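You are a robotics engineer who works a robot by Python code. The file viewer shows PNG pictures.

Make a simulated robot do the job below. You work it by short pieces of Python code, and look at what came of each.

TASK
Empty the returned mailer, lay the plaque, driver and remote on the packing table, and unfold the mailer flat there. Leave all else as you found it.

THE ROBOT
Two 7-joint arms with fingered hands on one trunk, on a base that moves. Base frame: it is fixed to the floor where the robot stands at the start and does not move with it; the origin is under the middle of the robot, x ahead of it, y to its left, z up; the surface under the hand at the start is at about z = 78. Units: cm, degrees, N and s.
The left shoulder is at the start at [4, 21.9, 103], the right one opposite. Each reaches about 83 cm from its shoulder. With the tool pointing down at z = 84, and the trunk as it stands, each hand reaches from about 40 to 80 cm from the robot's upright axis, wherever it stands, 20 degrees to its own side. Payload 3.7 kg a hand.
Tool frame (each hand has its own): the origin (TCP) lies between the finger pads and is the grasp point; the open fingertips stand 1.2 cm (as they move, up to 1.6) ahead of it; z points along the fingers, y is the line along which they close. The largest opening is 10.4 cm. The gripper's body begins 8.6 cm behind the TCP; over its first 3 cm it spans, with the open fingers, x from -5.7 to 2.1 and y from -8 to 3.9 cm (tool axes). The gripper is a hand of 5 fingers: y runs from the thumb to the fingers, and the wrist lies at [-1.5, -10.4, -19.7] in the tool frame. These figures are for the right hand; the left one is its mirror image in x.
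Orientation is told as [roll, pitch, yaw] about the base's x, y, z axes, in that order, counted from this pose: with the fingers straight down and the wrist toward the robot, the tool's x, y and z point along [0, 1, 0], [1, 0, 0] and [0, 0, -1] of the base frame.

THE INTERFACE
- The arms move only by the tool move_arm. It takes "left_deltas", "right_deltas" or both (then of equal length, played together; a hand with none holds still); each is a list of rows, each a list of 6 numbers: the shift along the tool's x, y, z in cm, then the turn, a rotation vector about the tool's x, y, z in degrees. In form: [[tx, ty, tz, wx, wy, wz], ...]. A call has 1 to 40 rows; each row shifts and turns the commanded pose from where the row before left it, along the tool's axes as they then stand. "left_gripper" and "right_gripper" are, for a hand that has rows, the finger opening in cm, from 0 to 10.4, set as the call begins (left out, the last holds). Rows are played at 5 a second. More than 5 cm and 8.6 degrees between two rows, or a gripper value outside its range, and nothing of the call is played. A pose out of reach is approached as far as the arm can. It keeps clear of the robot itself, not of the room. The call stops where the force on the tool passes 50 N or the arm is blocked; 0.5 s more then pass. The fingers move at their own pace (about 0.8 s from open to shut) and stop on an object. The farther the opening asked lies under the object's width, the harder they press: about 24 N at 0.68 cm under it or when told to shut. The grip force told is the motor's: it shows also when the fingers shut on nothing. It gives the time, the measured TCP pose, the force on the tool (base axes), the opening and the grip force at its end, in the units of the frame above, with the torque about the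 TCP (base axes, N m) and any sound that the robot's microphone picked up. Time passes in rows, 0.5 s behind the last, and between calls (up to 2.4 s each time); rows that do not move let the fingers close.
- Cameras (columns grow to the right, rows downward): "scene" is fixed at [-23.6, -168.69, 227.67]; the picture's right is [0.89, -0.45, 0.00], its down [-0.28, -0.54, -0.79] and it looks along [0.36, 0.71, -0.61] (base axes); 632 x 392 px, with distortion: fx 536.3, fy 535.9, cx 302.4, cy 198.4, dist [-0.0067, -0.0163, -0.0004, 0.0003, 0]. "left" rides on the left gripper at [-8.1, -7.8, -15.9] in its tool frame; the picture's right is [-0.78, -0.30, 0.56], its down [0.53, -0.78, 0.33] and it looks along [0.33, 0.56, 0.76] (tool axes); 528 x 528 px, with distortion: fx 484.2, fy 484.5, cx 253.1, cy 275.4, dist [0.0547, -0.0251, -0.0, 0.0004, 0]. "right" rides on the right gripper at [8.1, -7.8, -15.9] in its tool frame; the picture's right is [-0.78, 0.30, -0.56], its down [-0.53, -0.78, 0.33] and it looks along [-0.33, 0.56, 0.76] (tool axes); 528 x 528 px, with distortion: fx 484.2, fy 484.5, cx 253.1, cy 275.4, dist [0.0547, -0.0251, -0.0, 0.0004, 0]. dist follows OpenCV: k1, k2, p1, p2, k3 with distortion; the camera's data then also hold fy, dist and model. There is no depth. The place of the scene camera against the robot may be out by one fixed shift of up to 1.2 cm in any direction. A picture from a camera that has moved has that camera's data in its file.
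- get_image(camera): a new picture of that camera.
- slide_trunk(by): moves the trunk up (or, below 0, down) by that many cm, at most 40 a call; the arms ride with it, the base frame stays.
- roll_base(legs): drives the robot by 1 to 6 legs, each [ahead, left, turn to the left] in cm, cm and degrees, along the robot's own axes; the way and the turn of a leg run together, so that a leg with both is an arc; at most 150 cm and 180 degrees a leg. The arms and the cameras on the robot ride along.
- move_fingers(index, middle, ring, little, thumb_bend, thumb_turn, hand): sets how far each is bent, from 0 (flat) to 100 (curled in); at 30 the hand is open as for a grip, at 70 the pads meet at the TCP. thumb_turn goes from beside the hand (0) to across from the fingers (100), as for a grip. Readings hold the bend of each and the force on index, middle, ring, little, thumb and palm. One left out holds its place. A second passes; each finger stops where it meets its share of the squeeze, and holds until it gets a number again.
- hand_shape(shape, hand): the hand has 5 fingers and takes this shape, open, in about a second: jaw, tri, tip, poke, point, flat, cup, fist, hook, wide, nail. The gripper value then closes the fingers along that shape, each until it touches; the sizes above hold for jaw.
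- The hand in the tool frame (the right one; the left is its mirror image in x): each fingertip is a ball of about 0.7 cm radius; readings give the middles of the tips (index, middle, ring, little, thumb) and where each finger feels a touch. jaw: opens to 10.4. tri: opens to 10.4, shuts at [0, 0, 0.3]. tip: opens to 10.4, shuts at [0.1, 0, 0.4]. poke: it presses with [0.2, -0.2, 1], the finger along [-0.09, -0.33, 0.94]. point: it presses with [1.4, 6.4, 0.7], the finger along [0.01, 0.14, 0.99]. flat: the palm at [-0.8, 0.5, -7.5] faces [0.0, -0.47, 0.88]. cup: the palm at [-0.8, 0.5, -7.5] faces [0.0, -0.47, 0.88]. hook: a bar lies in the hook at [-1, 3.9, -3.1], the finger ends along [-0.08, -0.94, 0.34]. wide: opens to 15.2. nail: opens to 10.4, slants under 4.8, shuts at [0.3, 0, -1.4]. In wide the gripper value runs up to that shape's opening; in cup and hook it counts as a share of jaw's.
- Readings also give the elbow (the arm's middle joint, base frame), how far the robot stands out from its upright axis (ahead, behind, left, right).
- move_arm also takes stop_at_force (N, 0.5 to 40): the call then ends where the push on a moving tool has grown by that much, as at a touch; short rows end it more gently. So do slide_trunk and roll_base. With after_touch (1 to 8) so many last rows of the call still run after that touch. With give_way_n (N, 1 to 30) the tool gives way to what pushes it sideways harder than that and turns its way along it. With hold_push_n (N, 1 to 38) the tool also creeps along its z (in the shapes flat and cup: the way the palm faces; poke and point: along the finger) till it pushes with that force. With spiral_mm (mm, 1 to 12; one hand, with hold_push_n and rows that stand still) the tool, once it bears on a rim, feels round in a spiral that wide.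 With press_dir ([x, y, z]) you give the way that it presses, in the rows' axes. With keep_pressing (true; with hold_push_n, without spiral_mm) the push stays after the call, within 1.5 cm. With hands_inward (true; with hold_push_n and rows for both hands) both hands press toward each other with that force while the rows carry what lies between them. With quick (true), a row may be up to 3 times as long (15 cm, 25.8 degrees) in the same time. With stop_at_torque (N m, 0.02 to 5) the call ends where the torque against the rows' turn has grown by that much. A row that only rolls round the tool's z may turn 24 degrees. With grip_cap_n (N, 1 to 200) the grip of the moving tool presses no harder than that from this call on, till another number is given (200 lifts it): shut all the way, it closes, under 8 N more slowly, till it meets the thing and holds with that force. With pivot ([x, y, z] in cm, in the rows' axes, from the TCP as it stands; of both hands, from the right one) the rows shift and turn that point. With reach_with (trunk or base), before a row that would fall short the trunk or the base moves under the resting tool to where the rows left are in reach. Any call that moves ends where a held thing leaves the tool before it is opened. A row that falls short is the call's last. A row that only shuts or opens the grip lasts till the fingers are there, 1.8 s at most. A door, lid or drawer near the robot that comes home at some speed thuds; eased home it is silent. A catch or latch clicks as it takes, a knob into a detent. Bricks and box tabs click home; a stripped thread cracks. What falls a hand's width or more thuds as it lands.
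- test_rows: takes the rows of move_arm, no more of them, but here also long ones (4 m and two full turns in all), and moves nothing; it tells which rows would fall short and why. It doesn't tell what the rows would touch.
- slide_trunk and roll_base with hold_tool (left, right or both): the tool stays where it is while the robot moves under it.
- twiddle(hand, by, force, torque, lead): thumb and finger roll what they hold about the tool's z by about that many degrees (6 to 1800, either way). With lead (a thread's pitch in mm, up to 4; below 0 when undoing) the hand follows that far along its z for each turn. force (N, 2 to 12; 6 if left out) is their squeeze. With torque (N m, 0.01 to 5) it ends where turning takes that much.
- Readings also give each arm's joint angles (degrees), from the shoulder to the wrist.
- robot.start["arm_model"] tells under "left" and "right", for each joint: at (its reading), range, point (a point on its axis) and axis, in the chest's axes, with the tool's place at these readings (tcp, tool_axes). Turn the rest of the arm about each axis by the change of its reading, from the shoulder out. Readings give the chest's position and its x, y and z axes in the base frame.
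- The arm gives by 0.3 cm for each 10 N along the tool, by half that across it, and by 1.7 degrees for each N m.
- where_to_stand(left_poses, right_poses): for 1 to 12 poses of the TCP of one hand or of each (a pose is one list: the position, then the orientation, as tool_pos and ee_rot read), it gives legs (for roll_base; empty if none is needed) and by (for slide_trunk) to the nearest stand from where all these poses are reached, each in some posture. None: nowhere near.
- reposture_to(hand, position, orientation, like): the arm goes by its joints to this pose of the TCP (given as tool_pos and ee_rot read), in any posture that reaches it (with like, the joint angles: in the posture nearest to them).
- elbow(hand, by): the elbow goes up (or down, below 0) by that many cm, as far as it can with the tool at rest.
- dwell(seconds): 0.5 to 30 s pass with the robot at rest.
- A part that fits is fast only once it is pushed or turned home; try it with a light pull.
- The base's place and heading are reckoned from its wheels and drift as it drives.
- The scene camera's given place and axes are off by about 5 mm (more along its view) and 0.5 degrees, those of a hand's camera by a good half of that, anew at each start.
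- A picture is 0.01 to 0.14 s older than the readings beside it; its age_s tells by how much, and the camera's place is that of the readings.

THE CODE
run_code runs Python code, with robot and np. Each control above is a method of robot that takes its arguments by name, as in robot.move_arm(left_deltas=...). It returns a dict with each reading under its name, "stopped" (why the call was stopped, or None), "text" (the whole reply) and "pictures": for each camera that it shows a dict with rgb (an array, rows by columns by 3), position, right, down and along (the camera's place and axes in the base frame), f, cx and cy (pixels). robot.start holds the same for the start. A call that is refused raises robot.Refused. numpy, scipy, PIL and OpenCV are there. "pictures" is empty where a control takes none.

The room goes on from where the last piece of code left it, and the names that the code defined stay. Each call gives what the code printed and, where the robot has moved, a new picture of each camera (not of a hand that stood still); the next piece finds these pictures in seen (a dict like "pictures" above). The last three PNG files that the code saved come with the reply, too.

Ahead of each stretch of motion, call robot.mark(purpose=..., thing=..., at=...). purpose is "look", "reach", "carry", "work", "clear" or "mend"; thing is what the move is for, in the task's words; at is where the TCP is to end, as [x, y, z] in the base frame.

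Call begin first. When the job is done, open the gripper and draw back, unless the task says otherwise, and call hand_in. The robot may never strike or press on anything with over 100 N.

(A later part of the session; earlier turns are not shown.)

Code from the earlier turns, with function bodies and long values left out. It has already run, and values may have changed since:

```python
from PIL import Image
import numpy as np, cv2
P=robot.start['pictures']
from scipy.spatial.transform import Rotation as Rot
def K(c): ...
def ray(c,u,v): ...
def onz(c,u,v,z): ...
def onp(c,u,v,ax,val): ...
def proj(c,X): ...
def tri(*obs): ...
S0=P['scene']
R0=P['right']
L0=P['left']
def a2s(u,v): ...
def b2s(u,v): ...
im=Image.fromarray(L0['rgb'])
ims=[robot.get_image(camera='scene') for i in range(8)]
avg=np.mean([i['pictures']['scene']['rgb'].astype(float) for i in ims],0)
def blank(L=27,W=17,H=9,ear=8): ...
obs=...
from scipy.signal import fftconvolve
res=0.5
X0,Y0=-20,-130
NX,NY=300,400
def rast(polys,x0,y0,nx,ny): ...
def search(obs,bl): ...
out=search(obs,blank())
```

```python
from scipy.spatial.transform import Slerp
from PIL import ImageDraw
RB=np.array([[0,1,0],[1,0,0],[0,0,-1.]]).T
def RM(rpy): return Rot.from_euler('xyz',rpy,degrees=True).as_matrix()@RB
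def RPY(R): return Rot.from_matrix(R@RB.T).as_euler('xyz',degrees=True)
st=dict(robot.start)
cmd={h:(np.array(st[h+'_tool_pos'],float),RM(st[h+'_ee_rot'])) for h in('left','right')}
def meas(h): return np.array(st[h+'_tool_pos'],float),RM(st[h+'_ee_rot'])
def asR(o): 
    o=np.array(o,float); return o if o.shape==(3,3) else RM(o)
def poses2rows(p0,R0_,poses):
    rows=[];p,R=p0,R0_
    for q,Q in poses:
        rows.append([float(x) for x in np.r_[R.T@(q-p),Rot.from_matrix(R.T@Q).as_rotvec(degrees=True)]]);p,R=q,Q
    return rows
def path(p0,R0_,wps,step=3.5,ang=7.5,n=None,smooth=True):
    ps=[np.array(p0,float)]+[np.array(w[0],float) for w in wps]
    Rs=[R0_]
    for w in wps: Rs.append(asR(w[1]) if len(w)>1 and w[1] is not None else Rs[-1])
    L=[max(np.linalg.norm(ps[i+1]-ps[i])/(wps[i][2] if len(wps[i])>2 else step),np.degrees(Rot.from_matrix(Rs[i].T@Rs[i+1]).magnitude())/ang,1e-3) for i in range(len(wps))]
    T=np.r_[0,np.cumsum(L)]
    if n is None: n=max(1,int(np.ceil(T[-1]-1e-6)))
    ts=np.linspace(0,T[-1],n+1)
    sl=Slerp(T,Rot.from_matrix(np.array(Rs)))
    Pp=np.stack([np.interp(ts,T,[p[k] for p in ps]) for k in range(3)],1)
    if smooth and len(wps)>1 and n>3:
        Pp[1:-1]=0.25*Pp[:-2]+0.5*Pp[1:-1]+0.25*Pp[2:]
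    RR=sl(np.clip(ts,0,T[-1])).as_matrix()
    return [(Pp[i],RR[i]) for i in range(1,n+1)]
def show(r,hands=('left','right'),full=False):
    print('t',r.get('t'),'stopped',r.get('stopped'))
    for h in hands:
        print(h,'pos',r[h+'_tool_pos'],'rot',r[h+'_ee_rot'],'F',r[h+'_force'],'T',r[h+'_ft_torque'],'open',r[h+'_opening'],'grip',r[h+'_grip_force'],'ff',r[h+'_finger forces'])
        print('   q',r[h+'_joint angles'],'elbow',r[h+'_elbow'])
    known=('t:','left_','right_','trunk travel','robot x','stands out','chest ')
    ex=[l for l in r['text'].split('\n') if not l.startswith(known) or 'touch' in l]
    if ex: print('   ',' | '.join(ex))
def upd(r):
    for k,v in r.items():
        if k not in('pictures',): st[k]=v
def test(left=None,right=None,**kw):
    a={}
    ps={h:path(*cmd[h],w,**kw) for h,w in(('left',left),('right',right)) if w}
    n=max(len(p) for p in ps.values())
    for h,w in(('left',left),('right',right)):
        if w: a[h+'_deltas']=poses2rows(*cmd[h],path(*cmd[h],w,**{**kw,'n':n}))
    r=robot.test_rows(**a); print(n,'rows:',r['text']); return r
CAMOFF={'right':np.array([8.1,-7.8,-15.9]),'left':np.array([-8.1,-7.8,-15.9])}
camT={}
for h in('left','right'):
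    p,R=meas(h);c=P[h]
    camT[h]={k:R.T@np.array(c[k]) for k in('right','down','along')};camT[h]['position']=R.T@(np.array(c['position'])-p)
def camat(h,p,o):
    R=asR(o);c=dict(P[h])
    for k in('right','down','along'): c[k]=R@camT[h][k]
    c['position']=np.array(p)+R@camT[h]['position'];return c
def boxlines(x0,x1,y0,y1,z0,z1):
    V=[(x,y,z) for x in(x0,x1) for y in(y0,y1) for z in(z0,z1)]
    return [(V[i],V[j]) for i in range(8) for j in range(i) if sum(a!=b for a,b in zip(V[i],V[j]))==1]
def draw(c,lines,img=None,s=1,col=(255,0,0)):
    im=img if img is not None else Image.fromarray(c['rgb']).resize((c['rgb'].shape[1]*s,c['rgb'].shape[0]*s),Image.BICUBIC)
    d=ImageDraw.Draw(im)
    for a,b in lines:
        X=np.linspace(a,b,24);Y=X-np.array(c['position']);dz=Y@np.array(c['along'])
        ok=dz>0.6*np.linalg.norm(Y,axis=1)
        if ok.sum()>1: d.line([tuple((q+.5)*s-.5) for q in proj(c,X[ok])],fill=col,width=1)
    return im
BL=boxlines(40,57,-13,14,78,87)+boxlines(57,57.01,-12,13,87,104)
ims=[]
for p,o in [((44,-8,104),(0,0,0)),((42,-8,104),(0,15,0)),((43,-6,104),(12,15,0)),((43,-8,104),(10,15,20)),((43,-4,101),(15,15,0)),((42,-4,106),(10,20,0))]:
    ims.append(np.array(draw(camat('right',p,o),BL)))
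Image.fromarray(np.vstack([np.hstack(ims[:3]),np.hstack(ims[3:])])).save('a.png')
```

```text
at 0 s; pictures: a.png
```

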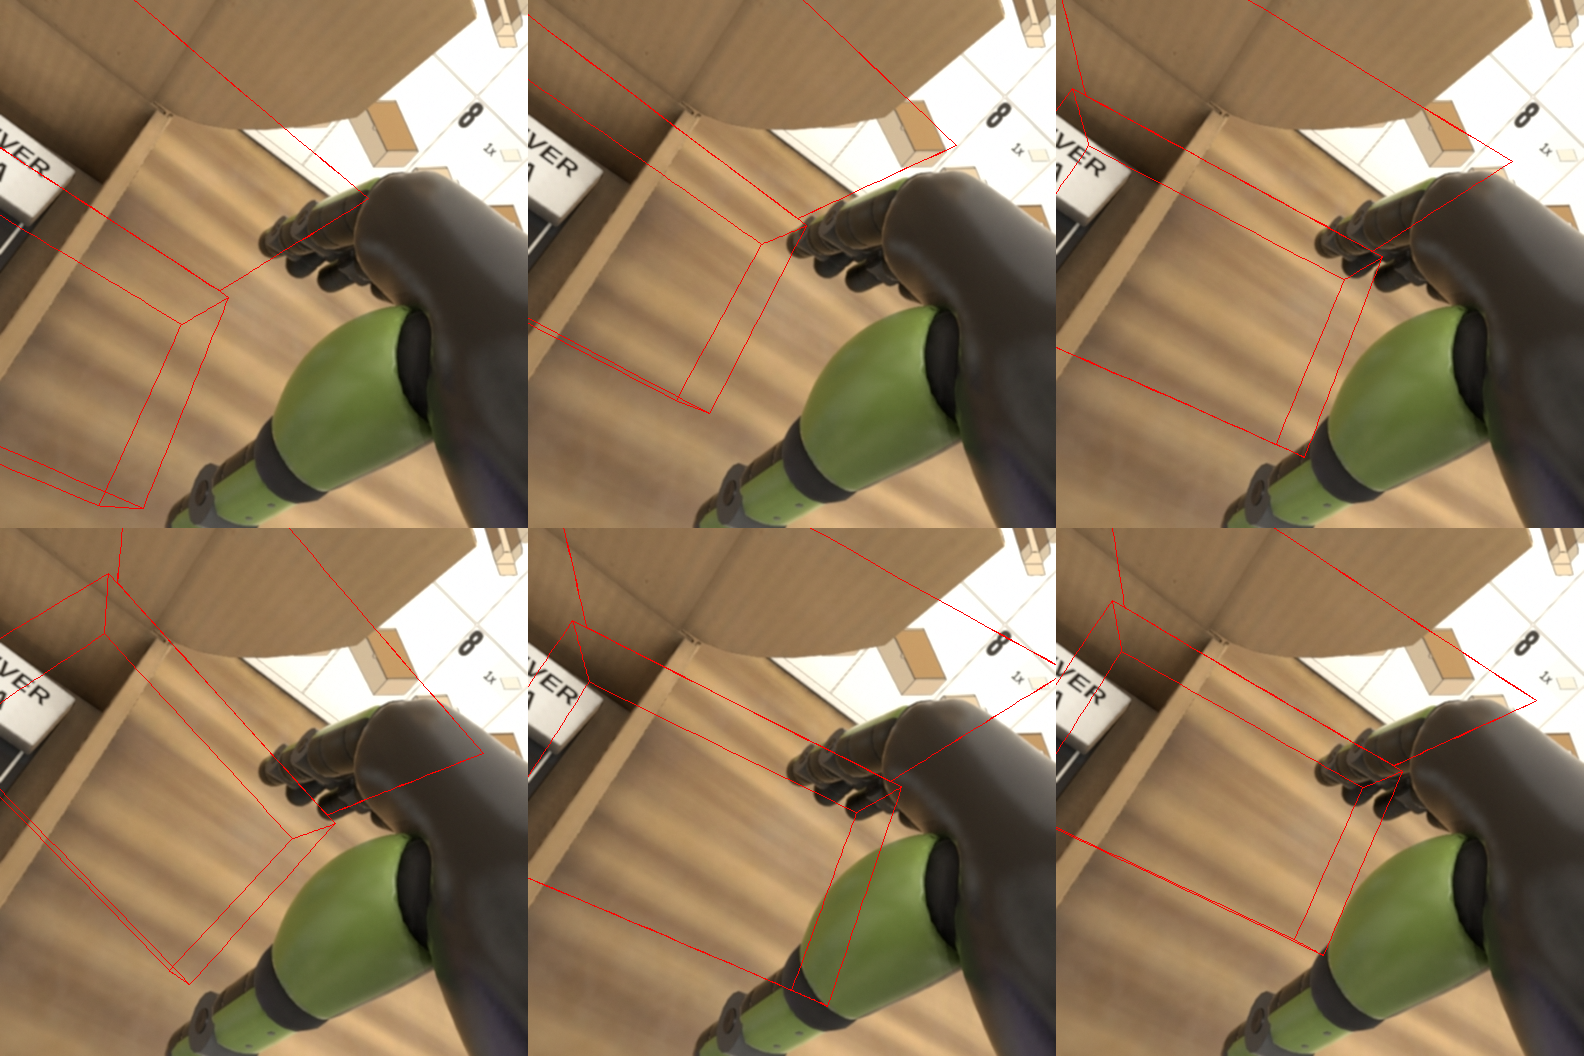

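```python
def resync(*hs):
    for h in hs or ('left','right'): cmd[h]=meas(h)
def pic(c): return robot.get_image(camera=c)['pictures'][c]
robot.mark(purpose='reach',thing='driver in the mailer',at=[44,-6,104])
r=robot.slide_trunk(by=15);upd(r);resync();show(r);print(r['chest position'],r['trunk travel left (down, up)'])
R1=pic('right');L1=pic('left');S1=pic('scene')
test(right=[((44,-6,104),(10,13,22))])
```

```text
t 2.4 stopped None
left pos [51.78, 28.21, 102.1] rot [0.0, 0.1, 0.1] F [0.1, 0.0, -0.6] T [-0.02, 0.0, -0.02] open 10.35 grip 0.1 ff [0.1, 0.1, 0.0, 0.0, 0.0, 0.1]
   q [42.5, 17.4, 1.5, 110.3, 19.1, -115.3, 5.1] elbow [26.02, 31.69, 97.08]
right pos [44.6, -20.6, 105.9] rot [0.0, 0.2, -0.1] F [1.3, -0.9, -0.5] T [-0.04, -0.01, -0.01] open 10.37 grip 0.0 ff [0.0, 0.0, 0.0, 0.0, 0.1, 0.1]
   q [81.7, 56.8, -63.1, 126.7, 64.0, -93.7, 63.4] elbow [22.61, -47.59, 116.2]
[0.42, -0.09, 117.87] [-41.7, 5.5]
5 rows: every row is in reach
right fingertips at the last pose, as now bent (base frame): [[48.9, -3.3, 102.7], [49.5, -4.8, 102.3], [50.2, -6.4, 102.4], [51.0, -8.0, 104.0], [38.5, -8.1, 105.3]]
at 2 s; pictures: scene, right, left
```

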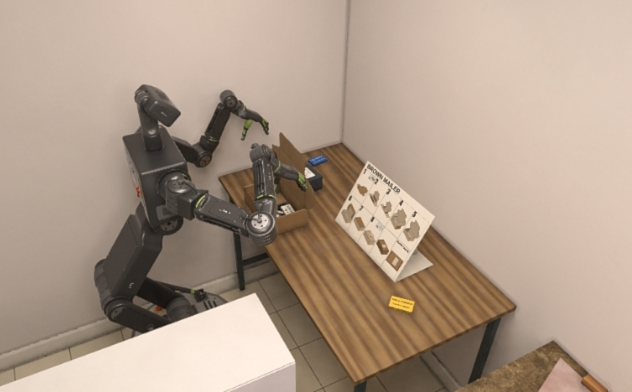

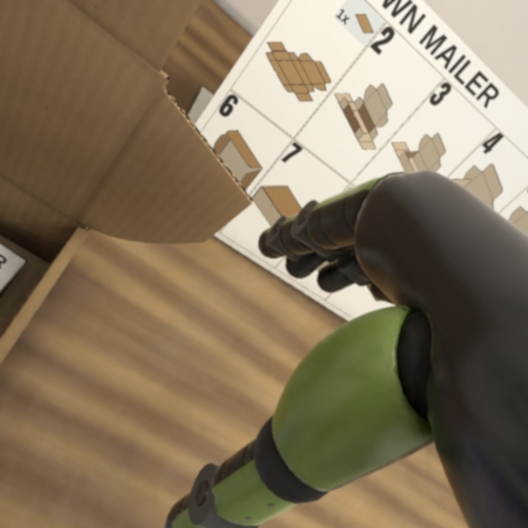

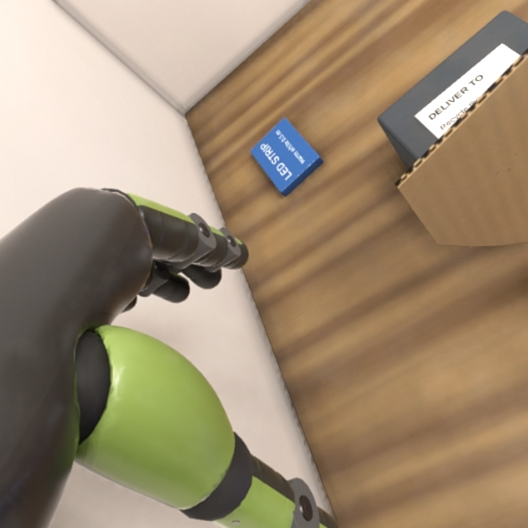

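```python
def avgpic(c,n=6):
    ps=[pic(c) for i in range(n)];o=dict(ps[-1]);o['rgb']=np.mean([p['rgb'].astype(float) for p in ps],0).round().astype(np.uint8);return o
def rect(c,O,U,V,w,h,s):
    # rectified view of plane: O + u*U + v*V
    uu,vv=np.meshgrid(np.arange(int(w*s))/s,np.arange(int(h*s))/s)
    X=np.array(O,float)+uu[...,None]*np.array(U,float)+vv[...,None]*np.array(V,float)
    Y=X-np.array(c['position']);z=Y@np.array(c['along']);x=Y@np.array(c['right'])/z;y=Y@np.array(c['down'])/z
    k1,k2,p1,p2,k3=c['dist'];r2=x*x+y*y;f=1+k1*r2+k2*r2*r2
    xd=x*f+2*p1*x*y+p2*(r2+2*x*x);yd=y*f+p1*(r2+2*y*y)+2*p2*x*y
    u=c['f']*xd+c['cx'];v=c['fy']*yd+c['cy'];u[(z<=0)|(r2>1)]=-10
    return cv2.remap(c['rgb'],u.astype(np.float32),v.astype(np.float32),cv2.INTER_CUBIC)
R1=avgpic('right');L1=avgpic('left');S1=avgpic('scene')
O=np.array([84.7,-15.2,104.3]);U=np.array([2.3,-42.3,0]);U/=np.linalg.norm(U);V=np.array([69.7,-15.7,78])-O;V/=np.linalg.norm(V)
Image.fromarray(rect(R1,O,U,V,36,26,45)).save('a.png')
def go(left=None,right=None,step=3.5,ang=7.5,pad=0,quiet=False,smooth=True,**kw):
    W={h:w for h,w in(('left',left),('right',right)) if w}
    n=max(len(path(*cmd[h],w,step,ang)) for h,w in W.items())
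    ps={h:path(*cmd[h],w,step,ang,n,smooth) for h,w in W.items()}
    a={h+'_deltas':poses2rows(*cmd[h],ps[h])+[[0.]*6]*pad for h in W}
    r=robot.move_arm(**a,**kw);upd(r)
    for h in W:
        if r['stopped'] or kw.get('hold_push_n') or kw.get('give_way_n'): cmd[h]=meas(h)
        else: cmd[h]=ps[h][-1]
    if not quiet: show(r,tuple(W))
    return r
r=go(right=[((44,-6,104),(10,13,22))])
R2=avgpic('right');S2=avgpic('scene')
Image.fromarray(R2['rgb']).resize((1056,1056),Image.BICUBIC).save('b.png')
```

```text
t 3.8 stopped None
right pos [44.11, -5.74, 103.87] rot [9.8, 12.8, 21.9] F [0.7, 0.0, -0.5] T [-0.02, 0.04, 0.02] open 10.37 grip 0.0 ff [0.0, 0.0, 0.0, 0.0, 0.0, 0.1]
   q [80.9, 34.6, -65.2, 110.9, 75.4, -89.2, 54.4] elbow [30.94, -38.39, 114.81]
    right joints allow a turn about the tool's z of: [150.0, -140.0]
at 4 s; pictures: scene, right, a.png, b.png
```

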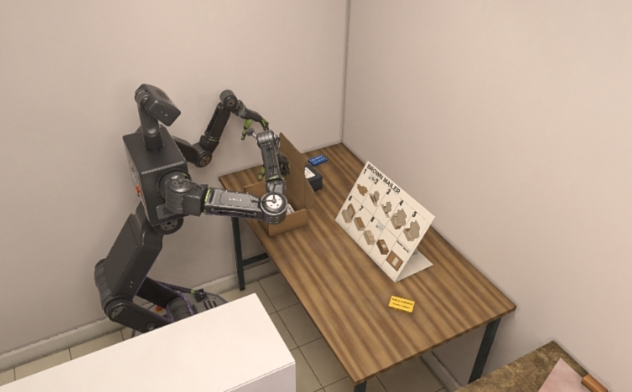

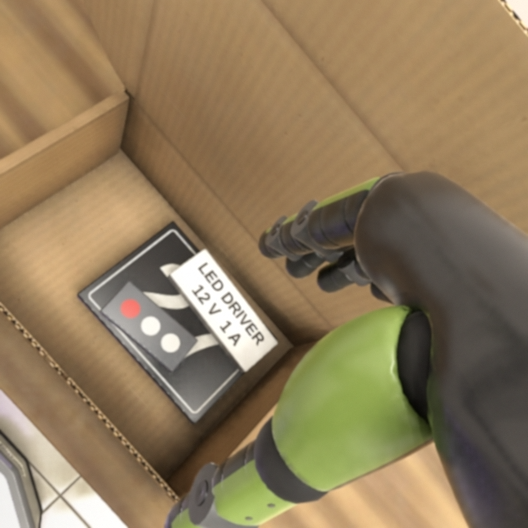

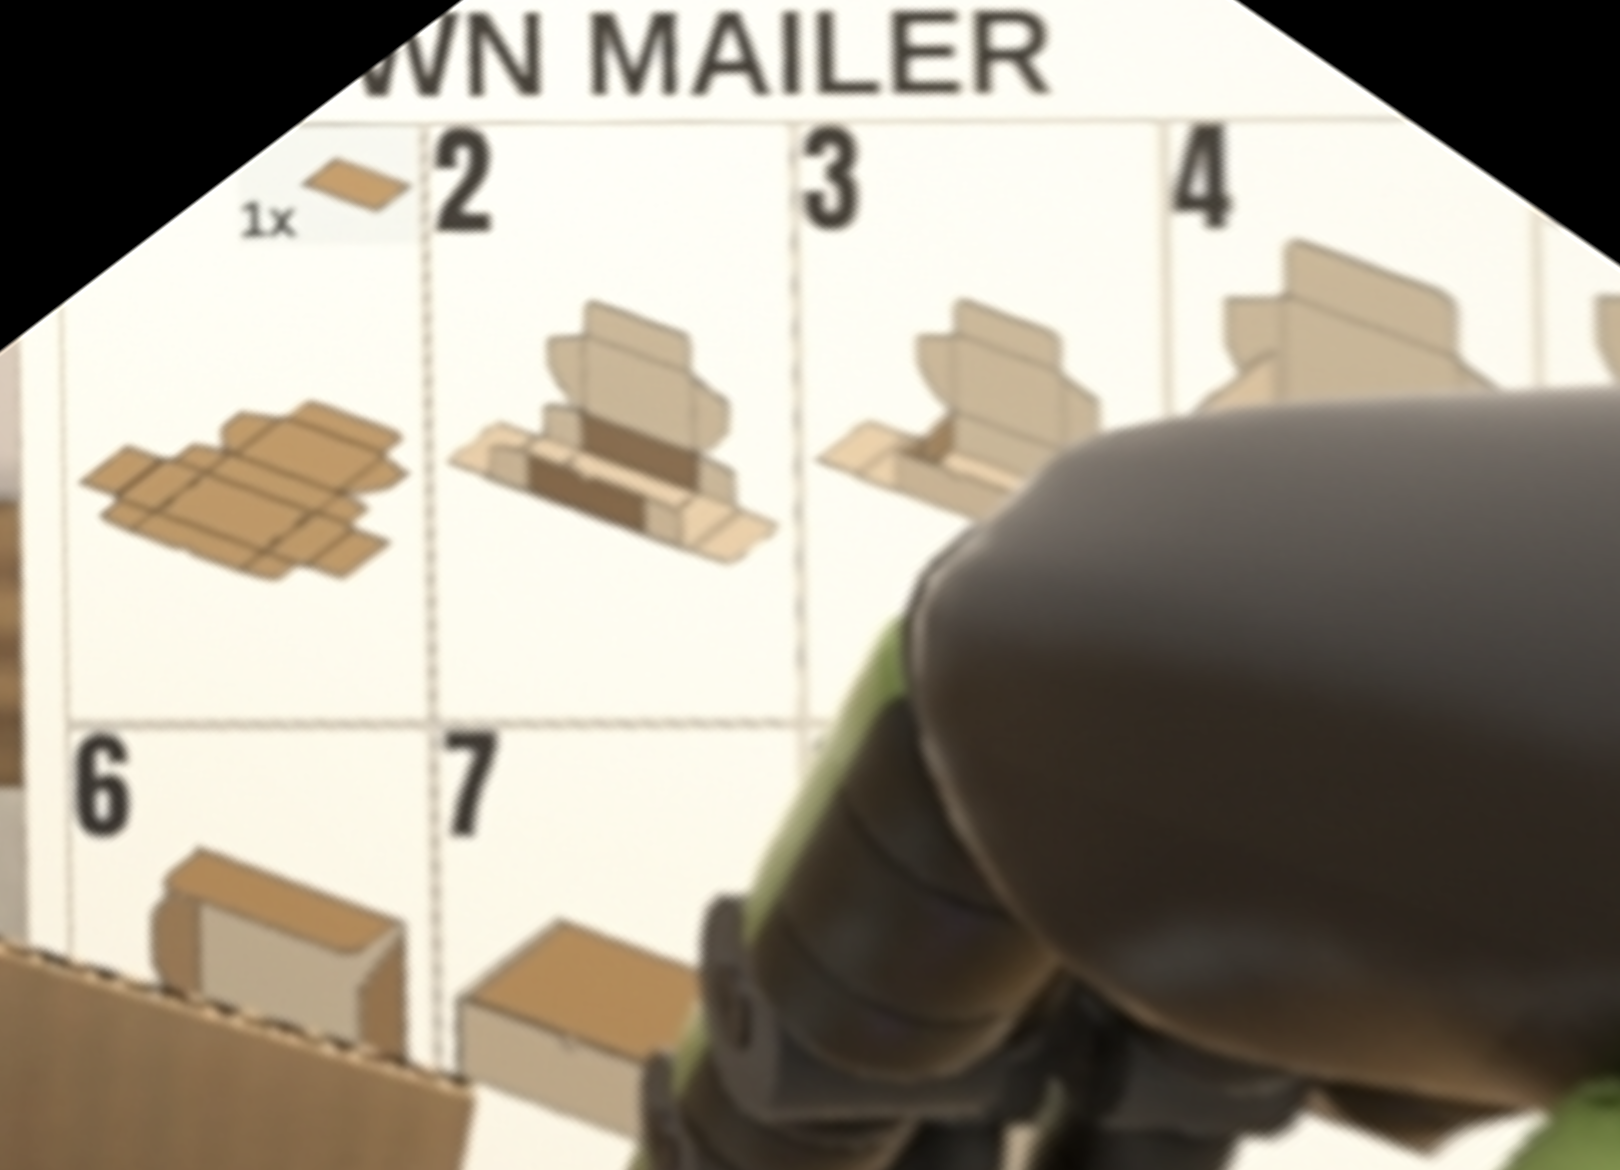

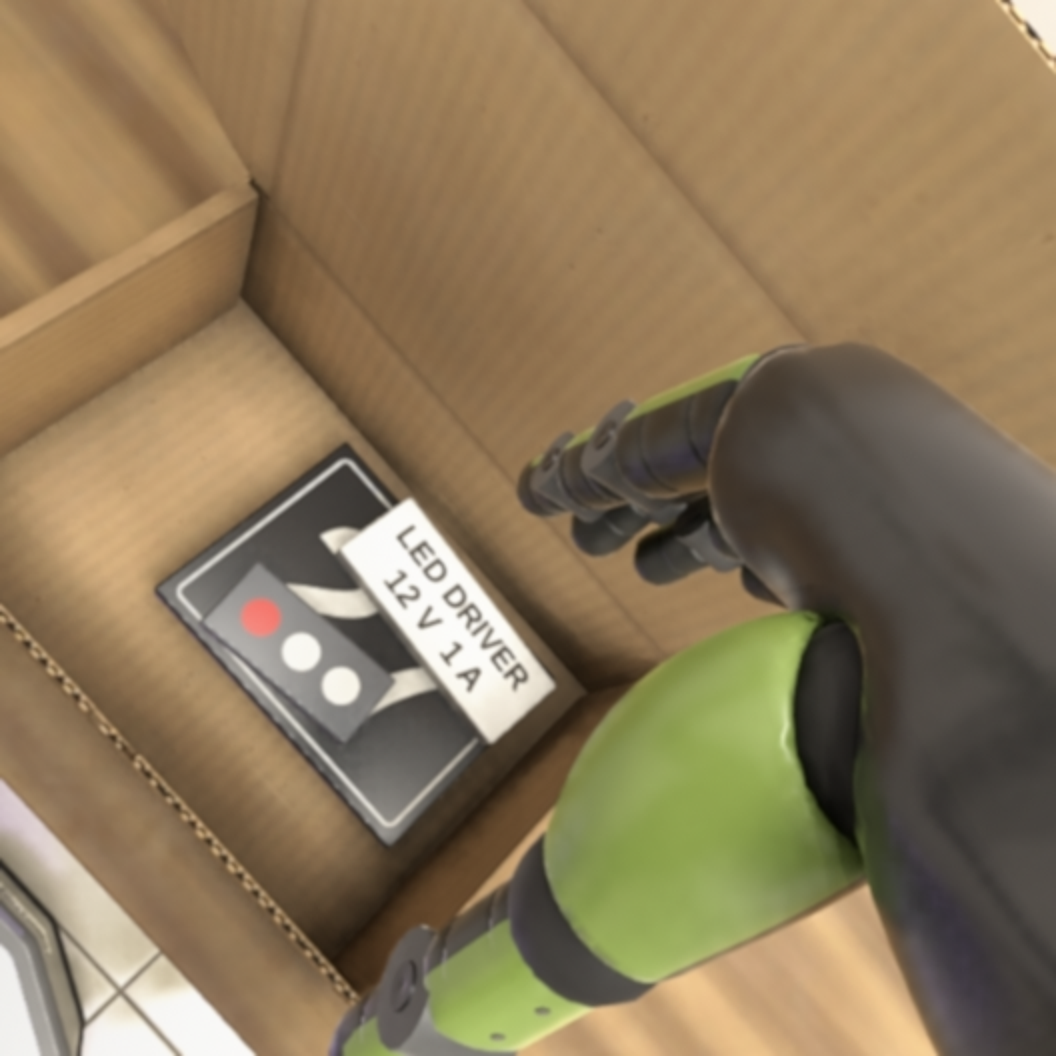

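```python
h2=lambda u,v:(u/2-.25,v/2-.25)
print('driver BR',tri((R2,*h2(556,686)),(R0,*h2(149,343)),(R1,26,261)))
print('driver FR',tri((R2,*h2(491,742)),(R0,*h2(60,437))))
print('floor BR',tri((R2,*h2(585,692)),(R0,*h2(207,368))))
print('plaque border',onz(R0,*h2(45,448),79))
for n,pts,z in [('driver',[(411,498),(556,686),(491,742),(341,549)],81.5),('remote',[(259,563),(396,681),(344,742),(203,623)],80),('plaque',[(345,443),(390,846),(157,588)],79),('floor',[(243,298),(585,692),(335,962),(0,455)],78.3),('rim',[(250,182),(258,192),(0,322),(0,350),(0,610),(355,995),(655,650)],87)]:
    print(n,[onz(R2,*h2(*p),z) for p in pts])
a=rect(R2,(62,18,79),(0,-1,0),(-1,0,0),36,26,40);Image.fromarray(a).save('a.png')
Image.fromarray(S1['rgb']).crop((235,165,325,245)).resize((1260,1120),Image.BICUBIC).save('b.png')
Image.fromarray(R2['rgb']).crop((60,200,310,450)).resize((1250,1250),Image.BICUBIC).save('c.png')
```

```text
driver BR (array([ 54.85, -10.78,  80.67]), [0.02, 0.04, 0.05])
driver FR (array([ 50.76, -10.41,  80.52]), [0.07, 0.07])
floor BR (array([ 56.58, -12.42,  78.78]), [0.05, 0.05])
plaque border [ 50.93 -10.11  79.  ]
driver [array([55.23,  0.14, 81.5 ]), array([ 54.55, -10.6 ,  81.5 ]), array([ 50.53, -10.27,  81.5 ]), array([51.19,  0.37, 81.5 ])]
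remote [array([48.46,  2.25, 80.  ]), array([49.54, -5.6 , 80.  ]), array([46.09, -6.  , 80.  ]), array([45.02,  1.72, 80.  ])]
plaque [array([55.55,  4.28, 79.  ]), array([ 44.8 , -10.77,  79.  ]), array([44.73,  4.19, 79.  ])]
floor [array([56.78, 12.78, 78.3 ]), array([ 56.74, -12.5 ,  78.3 ]), array([ 40.12, -12.67,  78.3 ]), array([43.73, 12.67, 78.3 ])]
rim [array([56.69, 13.43, 87.  ]), array([56.67, 12.94, 87.  ]), array([45.71, 13.55, 87.  ]), array([45.07, 12.73, 87.  ]), array([39.49,  5.48, 87.  ]), array([ 39.62, -11.89,  87.  ]), array([ 56.75, -11.39,  87.  ])]
at 4 s; pictures: a.png, b.png, c.png
```

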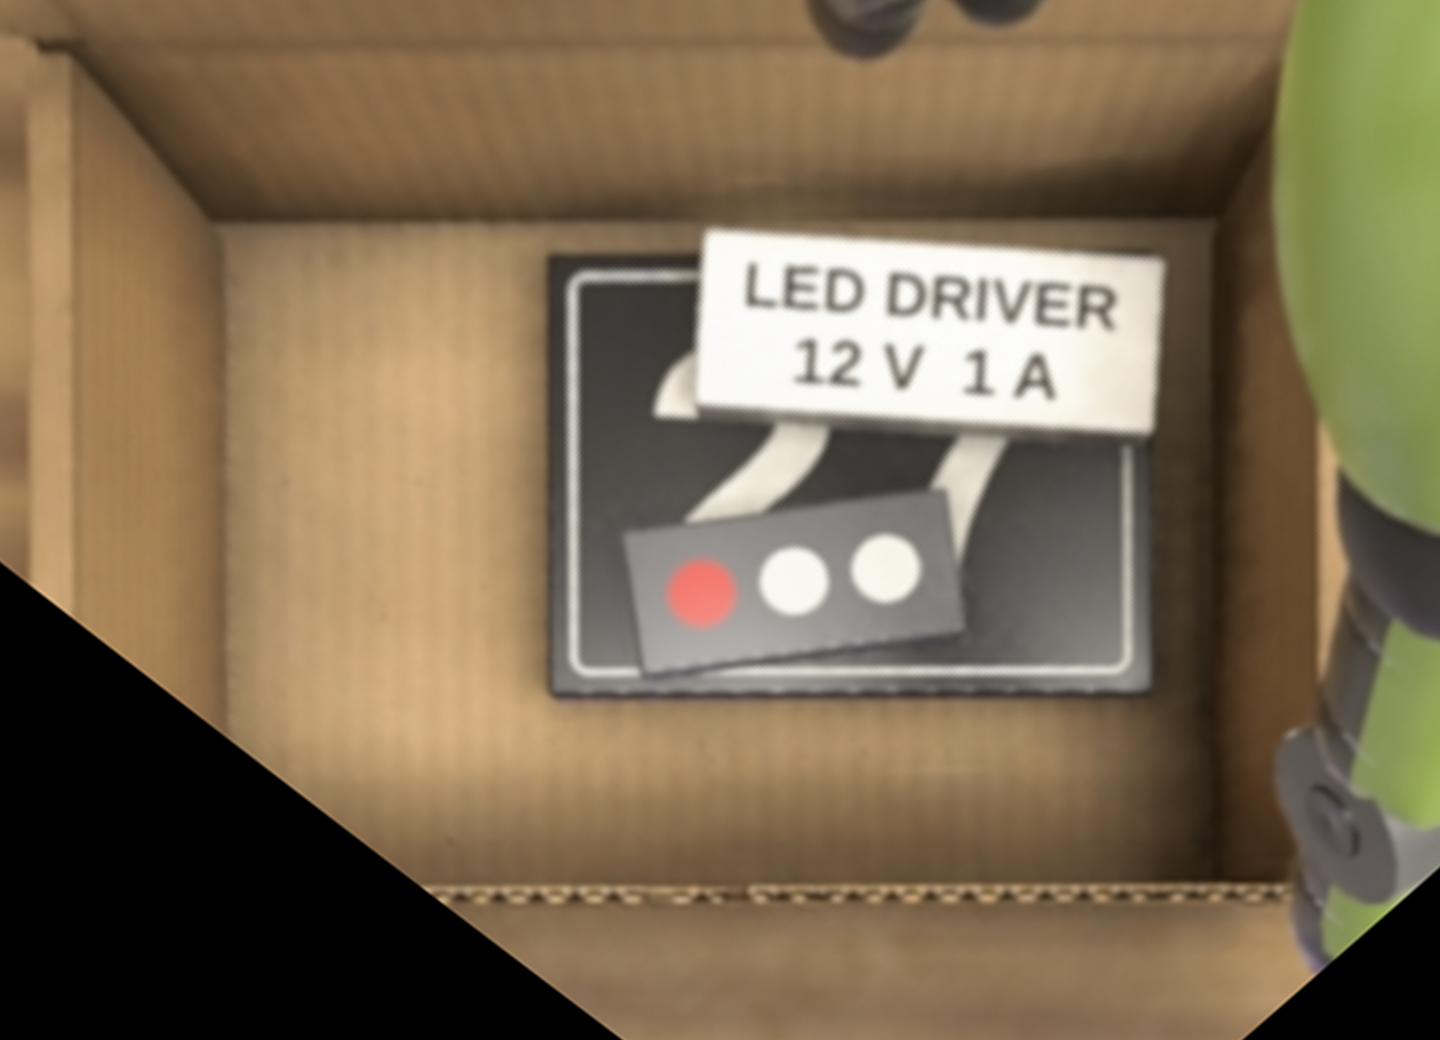

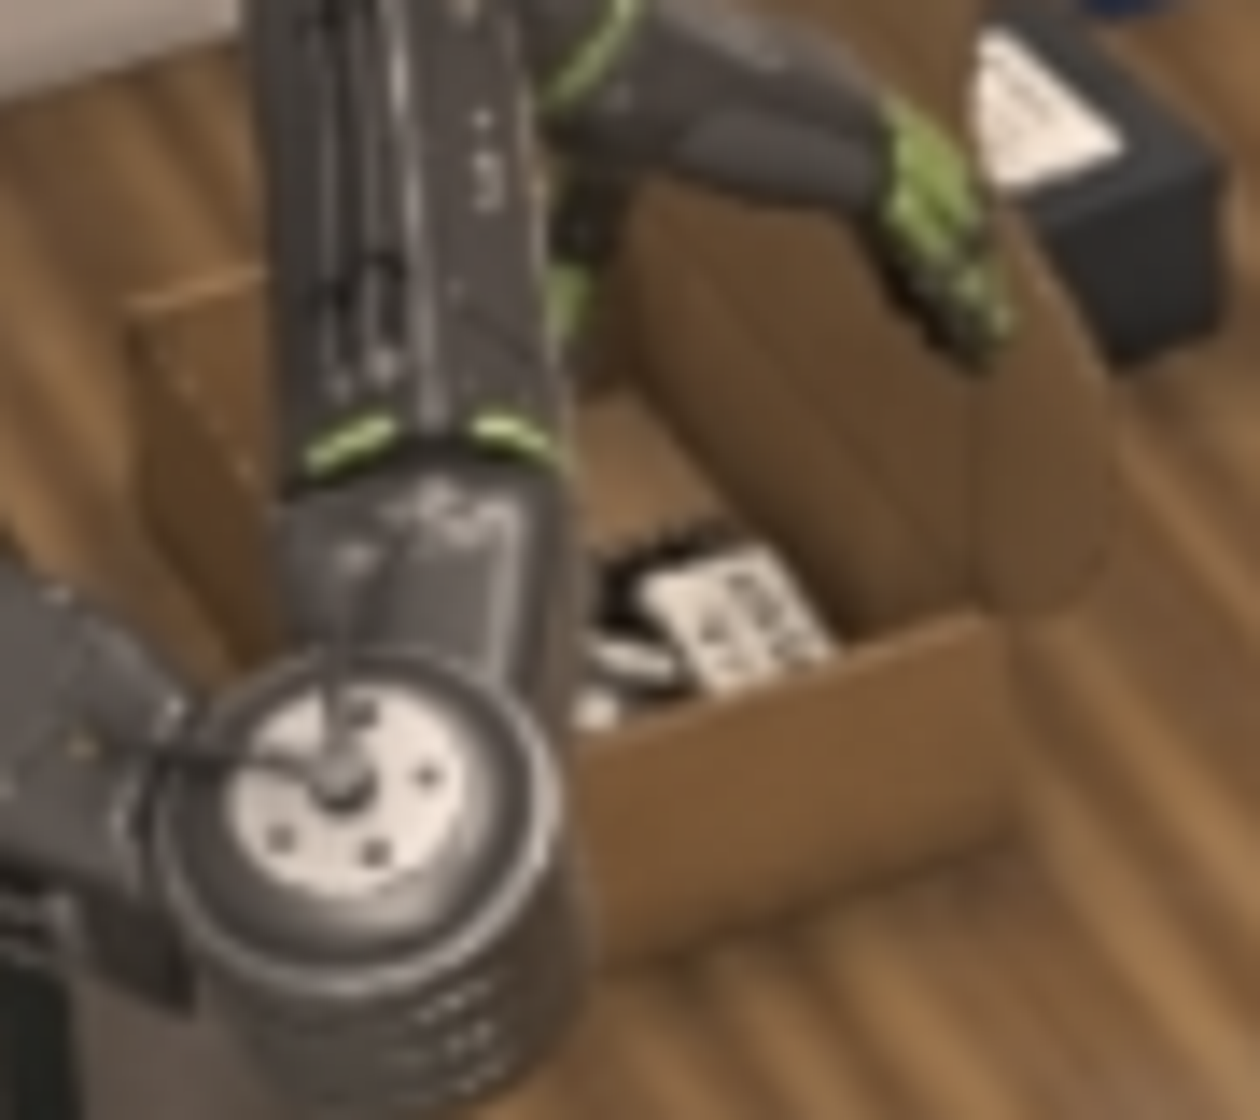

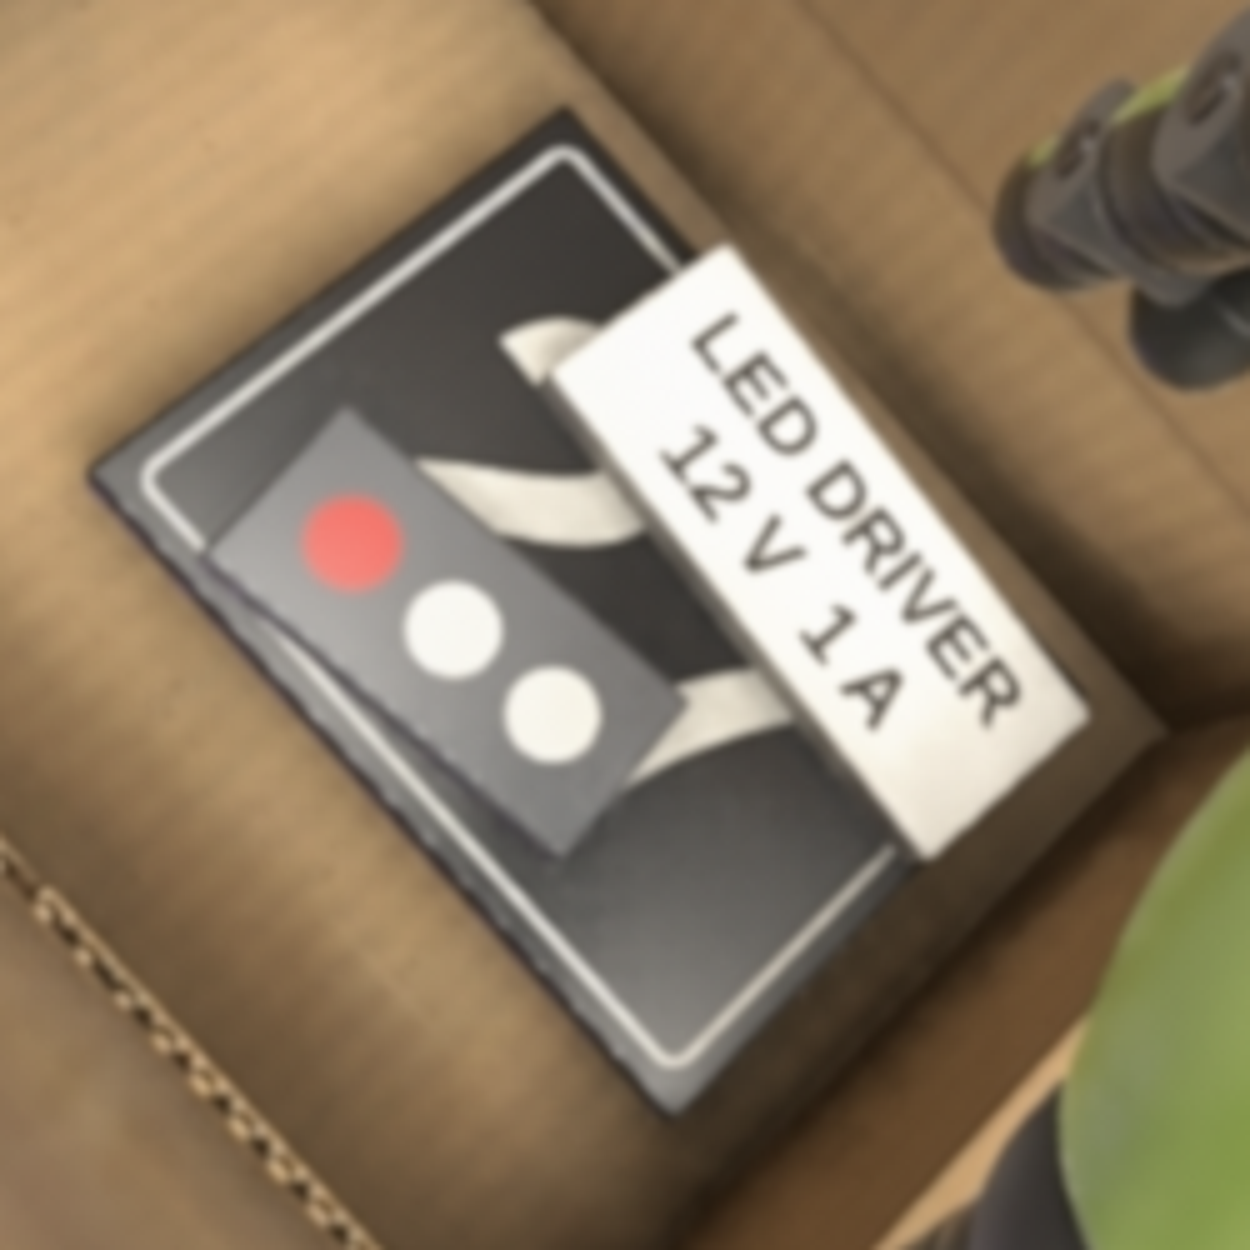

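```python
robot.mark(purpose='reach',thing='remote',at=[47.3,-1.9,80])
r=robot.hand_shape(shape='nail',hand='right');upd(r);print(r['right_fingertips'],r['right_bend'])
r=go(right=[((47.0,-1.9,90.5),(0,0,8))],right_gripper=4.5)
print(r['right_fingertips'],r['right_bend'])
R3=avgpic('right');S3=avgpic('scene')
Image.fromarray(R3['rgb']).resize((1056,1056),Image.BICUBIC).save('a.png')
def tips(h):
    p,R=meas(h);return np.array(st[h+'_fingertips'])@R.T+p
print(tips('right'),R2['position'],R3['position'])
```

```text
[[0.06, 5.83, 0.2], [-0.99, -0.4, -4.31], [-2.49, -0.66, -5.23], [-3.61, -0.91, -5.44], [0.06, -5.96, 0.2]] [31.0, 90.0, 93.0, 92.0, 33.0, 97.0]
t 7.0 stopped None
right pos [47.16, -1.81, 90.61] rot [0.1, 0.1, 8.0] F [0.3, -0.1, 0.0] T [-0.01, -0.01, 0.01] open 4.41 grip 0.1 ff [0.1, 0.1, 0.1, 0.0, 0.0, 0.0]
   q [70.0, 25.5, -82.0, 111.4, 37.1, -86.1, 75.3] elbow [32.01, -33.7, 108.49]
    right joints allow a turn about the tool's z of: [110.0, -220.0]
[[0.07, 2.98, -1.41], [-0.86, -0.33, -4.7], [-2.54, -0.62, -5.59], [-3.7, -0.82, -6.2], [0.07, -3.09, -1.35]] [62.0, 93.0, 95.0, 96.0, 40.0, 100.0]
[[50.1  -1.33 92.01]
 [46.96 -2.71 95.31]
 [46.91 -4.42 96.2 ]
 [46.88 -5.6  96.8 ]
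 [44.09 -2.17 91.97]] [ 38.66  -2.31 122.29] [ 38.44   5.02 106.65]
at 7 s; pictures: scene, right, a.png
```

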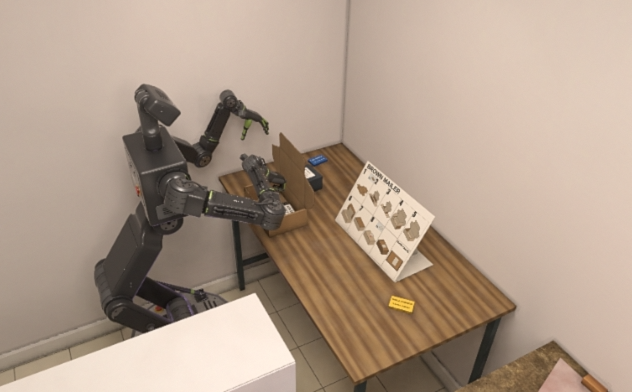

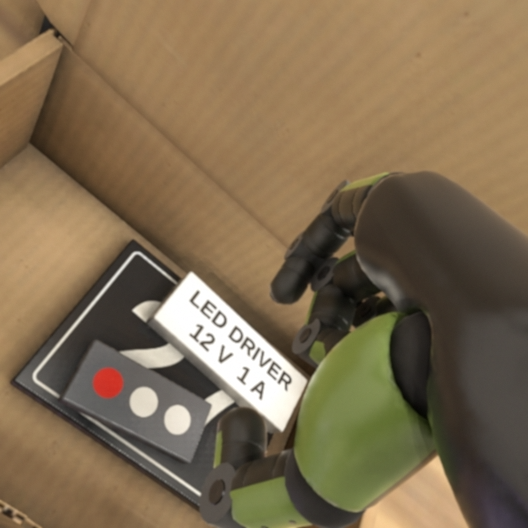

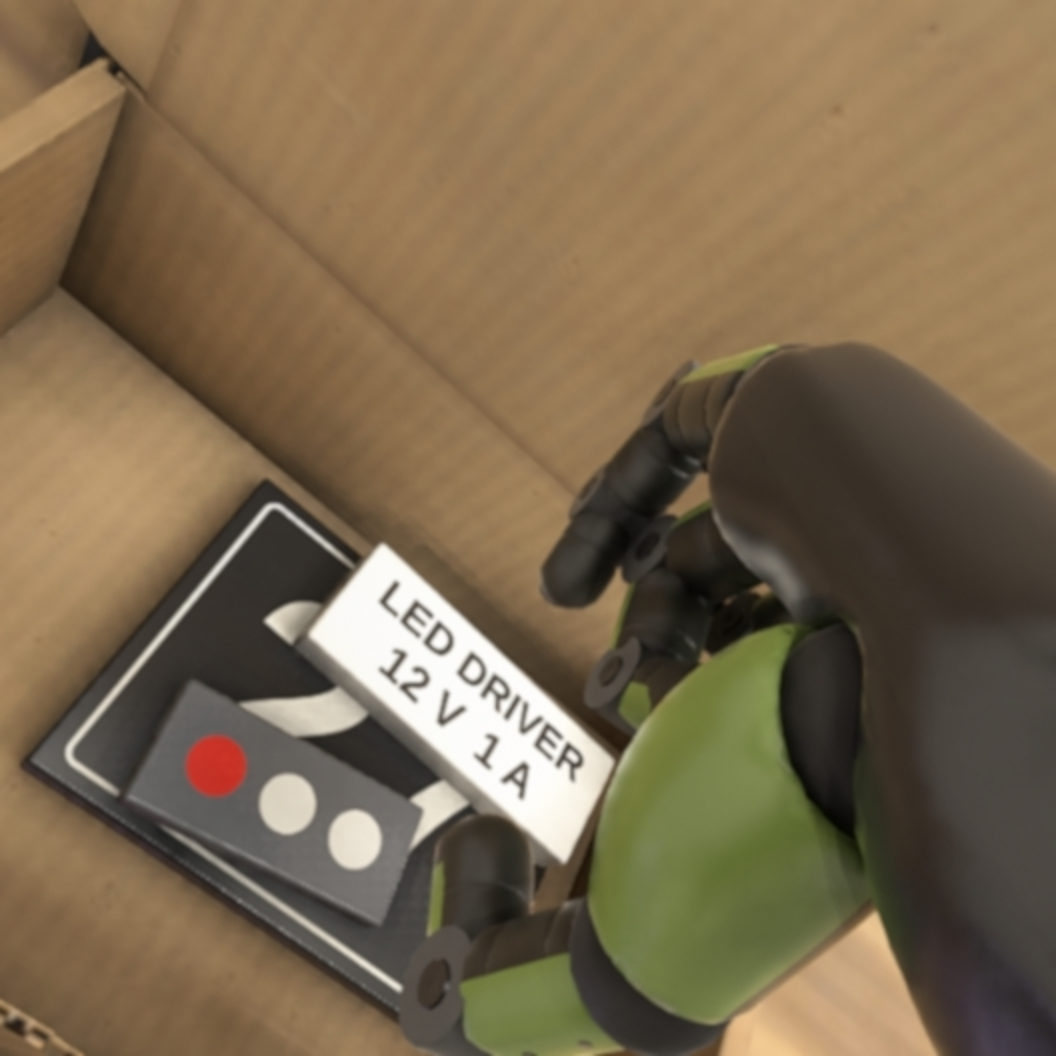

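```python
def T2(a,b): return tri((R2,*h2(*a)),(R3,*h2(*b)))
for n,a,b in [('red',(261,617),(216,765)),('w1',(301,651),(288,803)),('w2',(341,686),(355,839)),('remBL',(259,563),(195,681)),('remBR',(396,681),(422,808)),('remFR',(344,742),(381,923)),('remFL',(203,623),(129,797)),
 ('drvBL',(411,498),(384,543)),('drvFL',(341,549),(308,634)),('drvFR',(491,742),(564,864)),('plqBL',(345,443),(266,480)),('plqFL',(157,588),(26,761)),('2tip',(320,536),(264,621)),('floorBL',(243,298),(61,285)),('rimBLin',(258,192),(125,90)),('rimBLout',(248,181),(104,58))]:
    print(n,*T2(a,b))
Image.fromarray(R3['rgb']).crop((0,230,320,528)).resize((1280,1192),Image.BICUBIC).save('a.png')
Image.fromarray(R3['rgb']).crop((0,0,130,180)).resize((910,1260),Image.BICUBIC).save('b.png')
# finger outline in tool frame
p,R=meas('right')
def tool_on_x(c,u,v,x0,p=p,R=R):
    o,d=ray(c,u,v);o=R.T@(o-p);d=R.T@d;return o+d*(x0-o[0])/d[0]
for n,q,x0 in[('tip',(572,580),.1),('DIP',(588,497),1.1),('PIP',(668,392),1.6),('thIP',(434,985),1.0),('thtip',(485,850),.07)]: print(n,tool_on_x(R3,*h2(*q),x0))
```

```text
red [46.89  0.35 80.48] [0.01, 0.01]
w1 [47.16 -1.85 80.64] [0.0, 0.0]
w2 [47.47 -4.1  80.54] [0.01, 0.01]
remBL [48.31  2.18 80.68] [0.01, 0.01]
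remBR [49.49 -5.56 80.3 ] [0.02, 0.02]
remFR [45.99 -5.94 80.66] [0.01, 0.01]
remFL [44.97  1.69 80.51] [0.03, 0.03]
drvBL [55.39  0.17 81.11] [0.0, 0.0]
drvFL [51.41  0.42 80.8 ] [0.01, 0.01]
drvFR [ 50.62 -10.37  81.06] [0.04, 0.04]
plqBL [55.26  4.16 79.73] [0.01, 0.01]
plqFL [44.68  4.15 79.19] [0.03, 0.03]
2tip [51.41  1.54 79.7 ] [0.0, 0.0]
floorBL [56.52 12.52 78.87] [0.06, 0.06]
rimBLin [56.54 12.78 87.21] [0.07, 0.07]
rimBLout [56.29 13.24 87.73] [0.05, 0.05]
tip [ 0.1   3.07 -1.71]
DIP [ 1.1   3.88 -3.11]
PIP [ 1.6   4.71 -5.61]
thIP [ 1.   -5.15 -3.15]
thtip [ 0.07 -2.62 -1.68]
at 7 s; pictures: a.png, b.png
```

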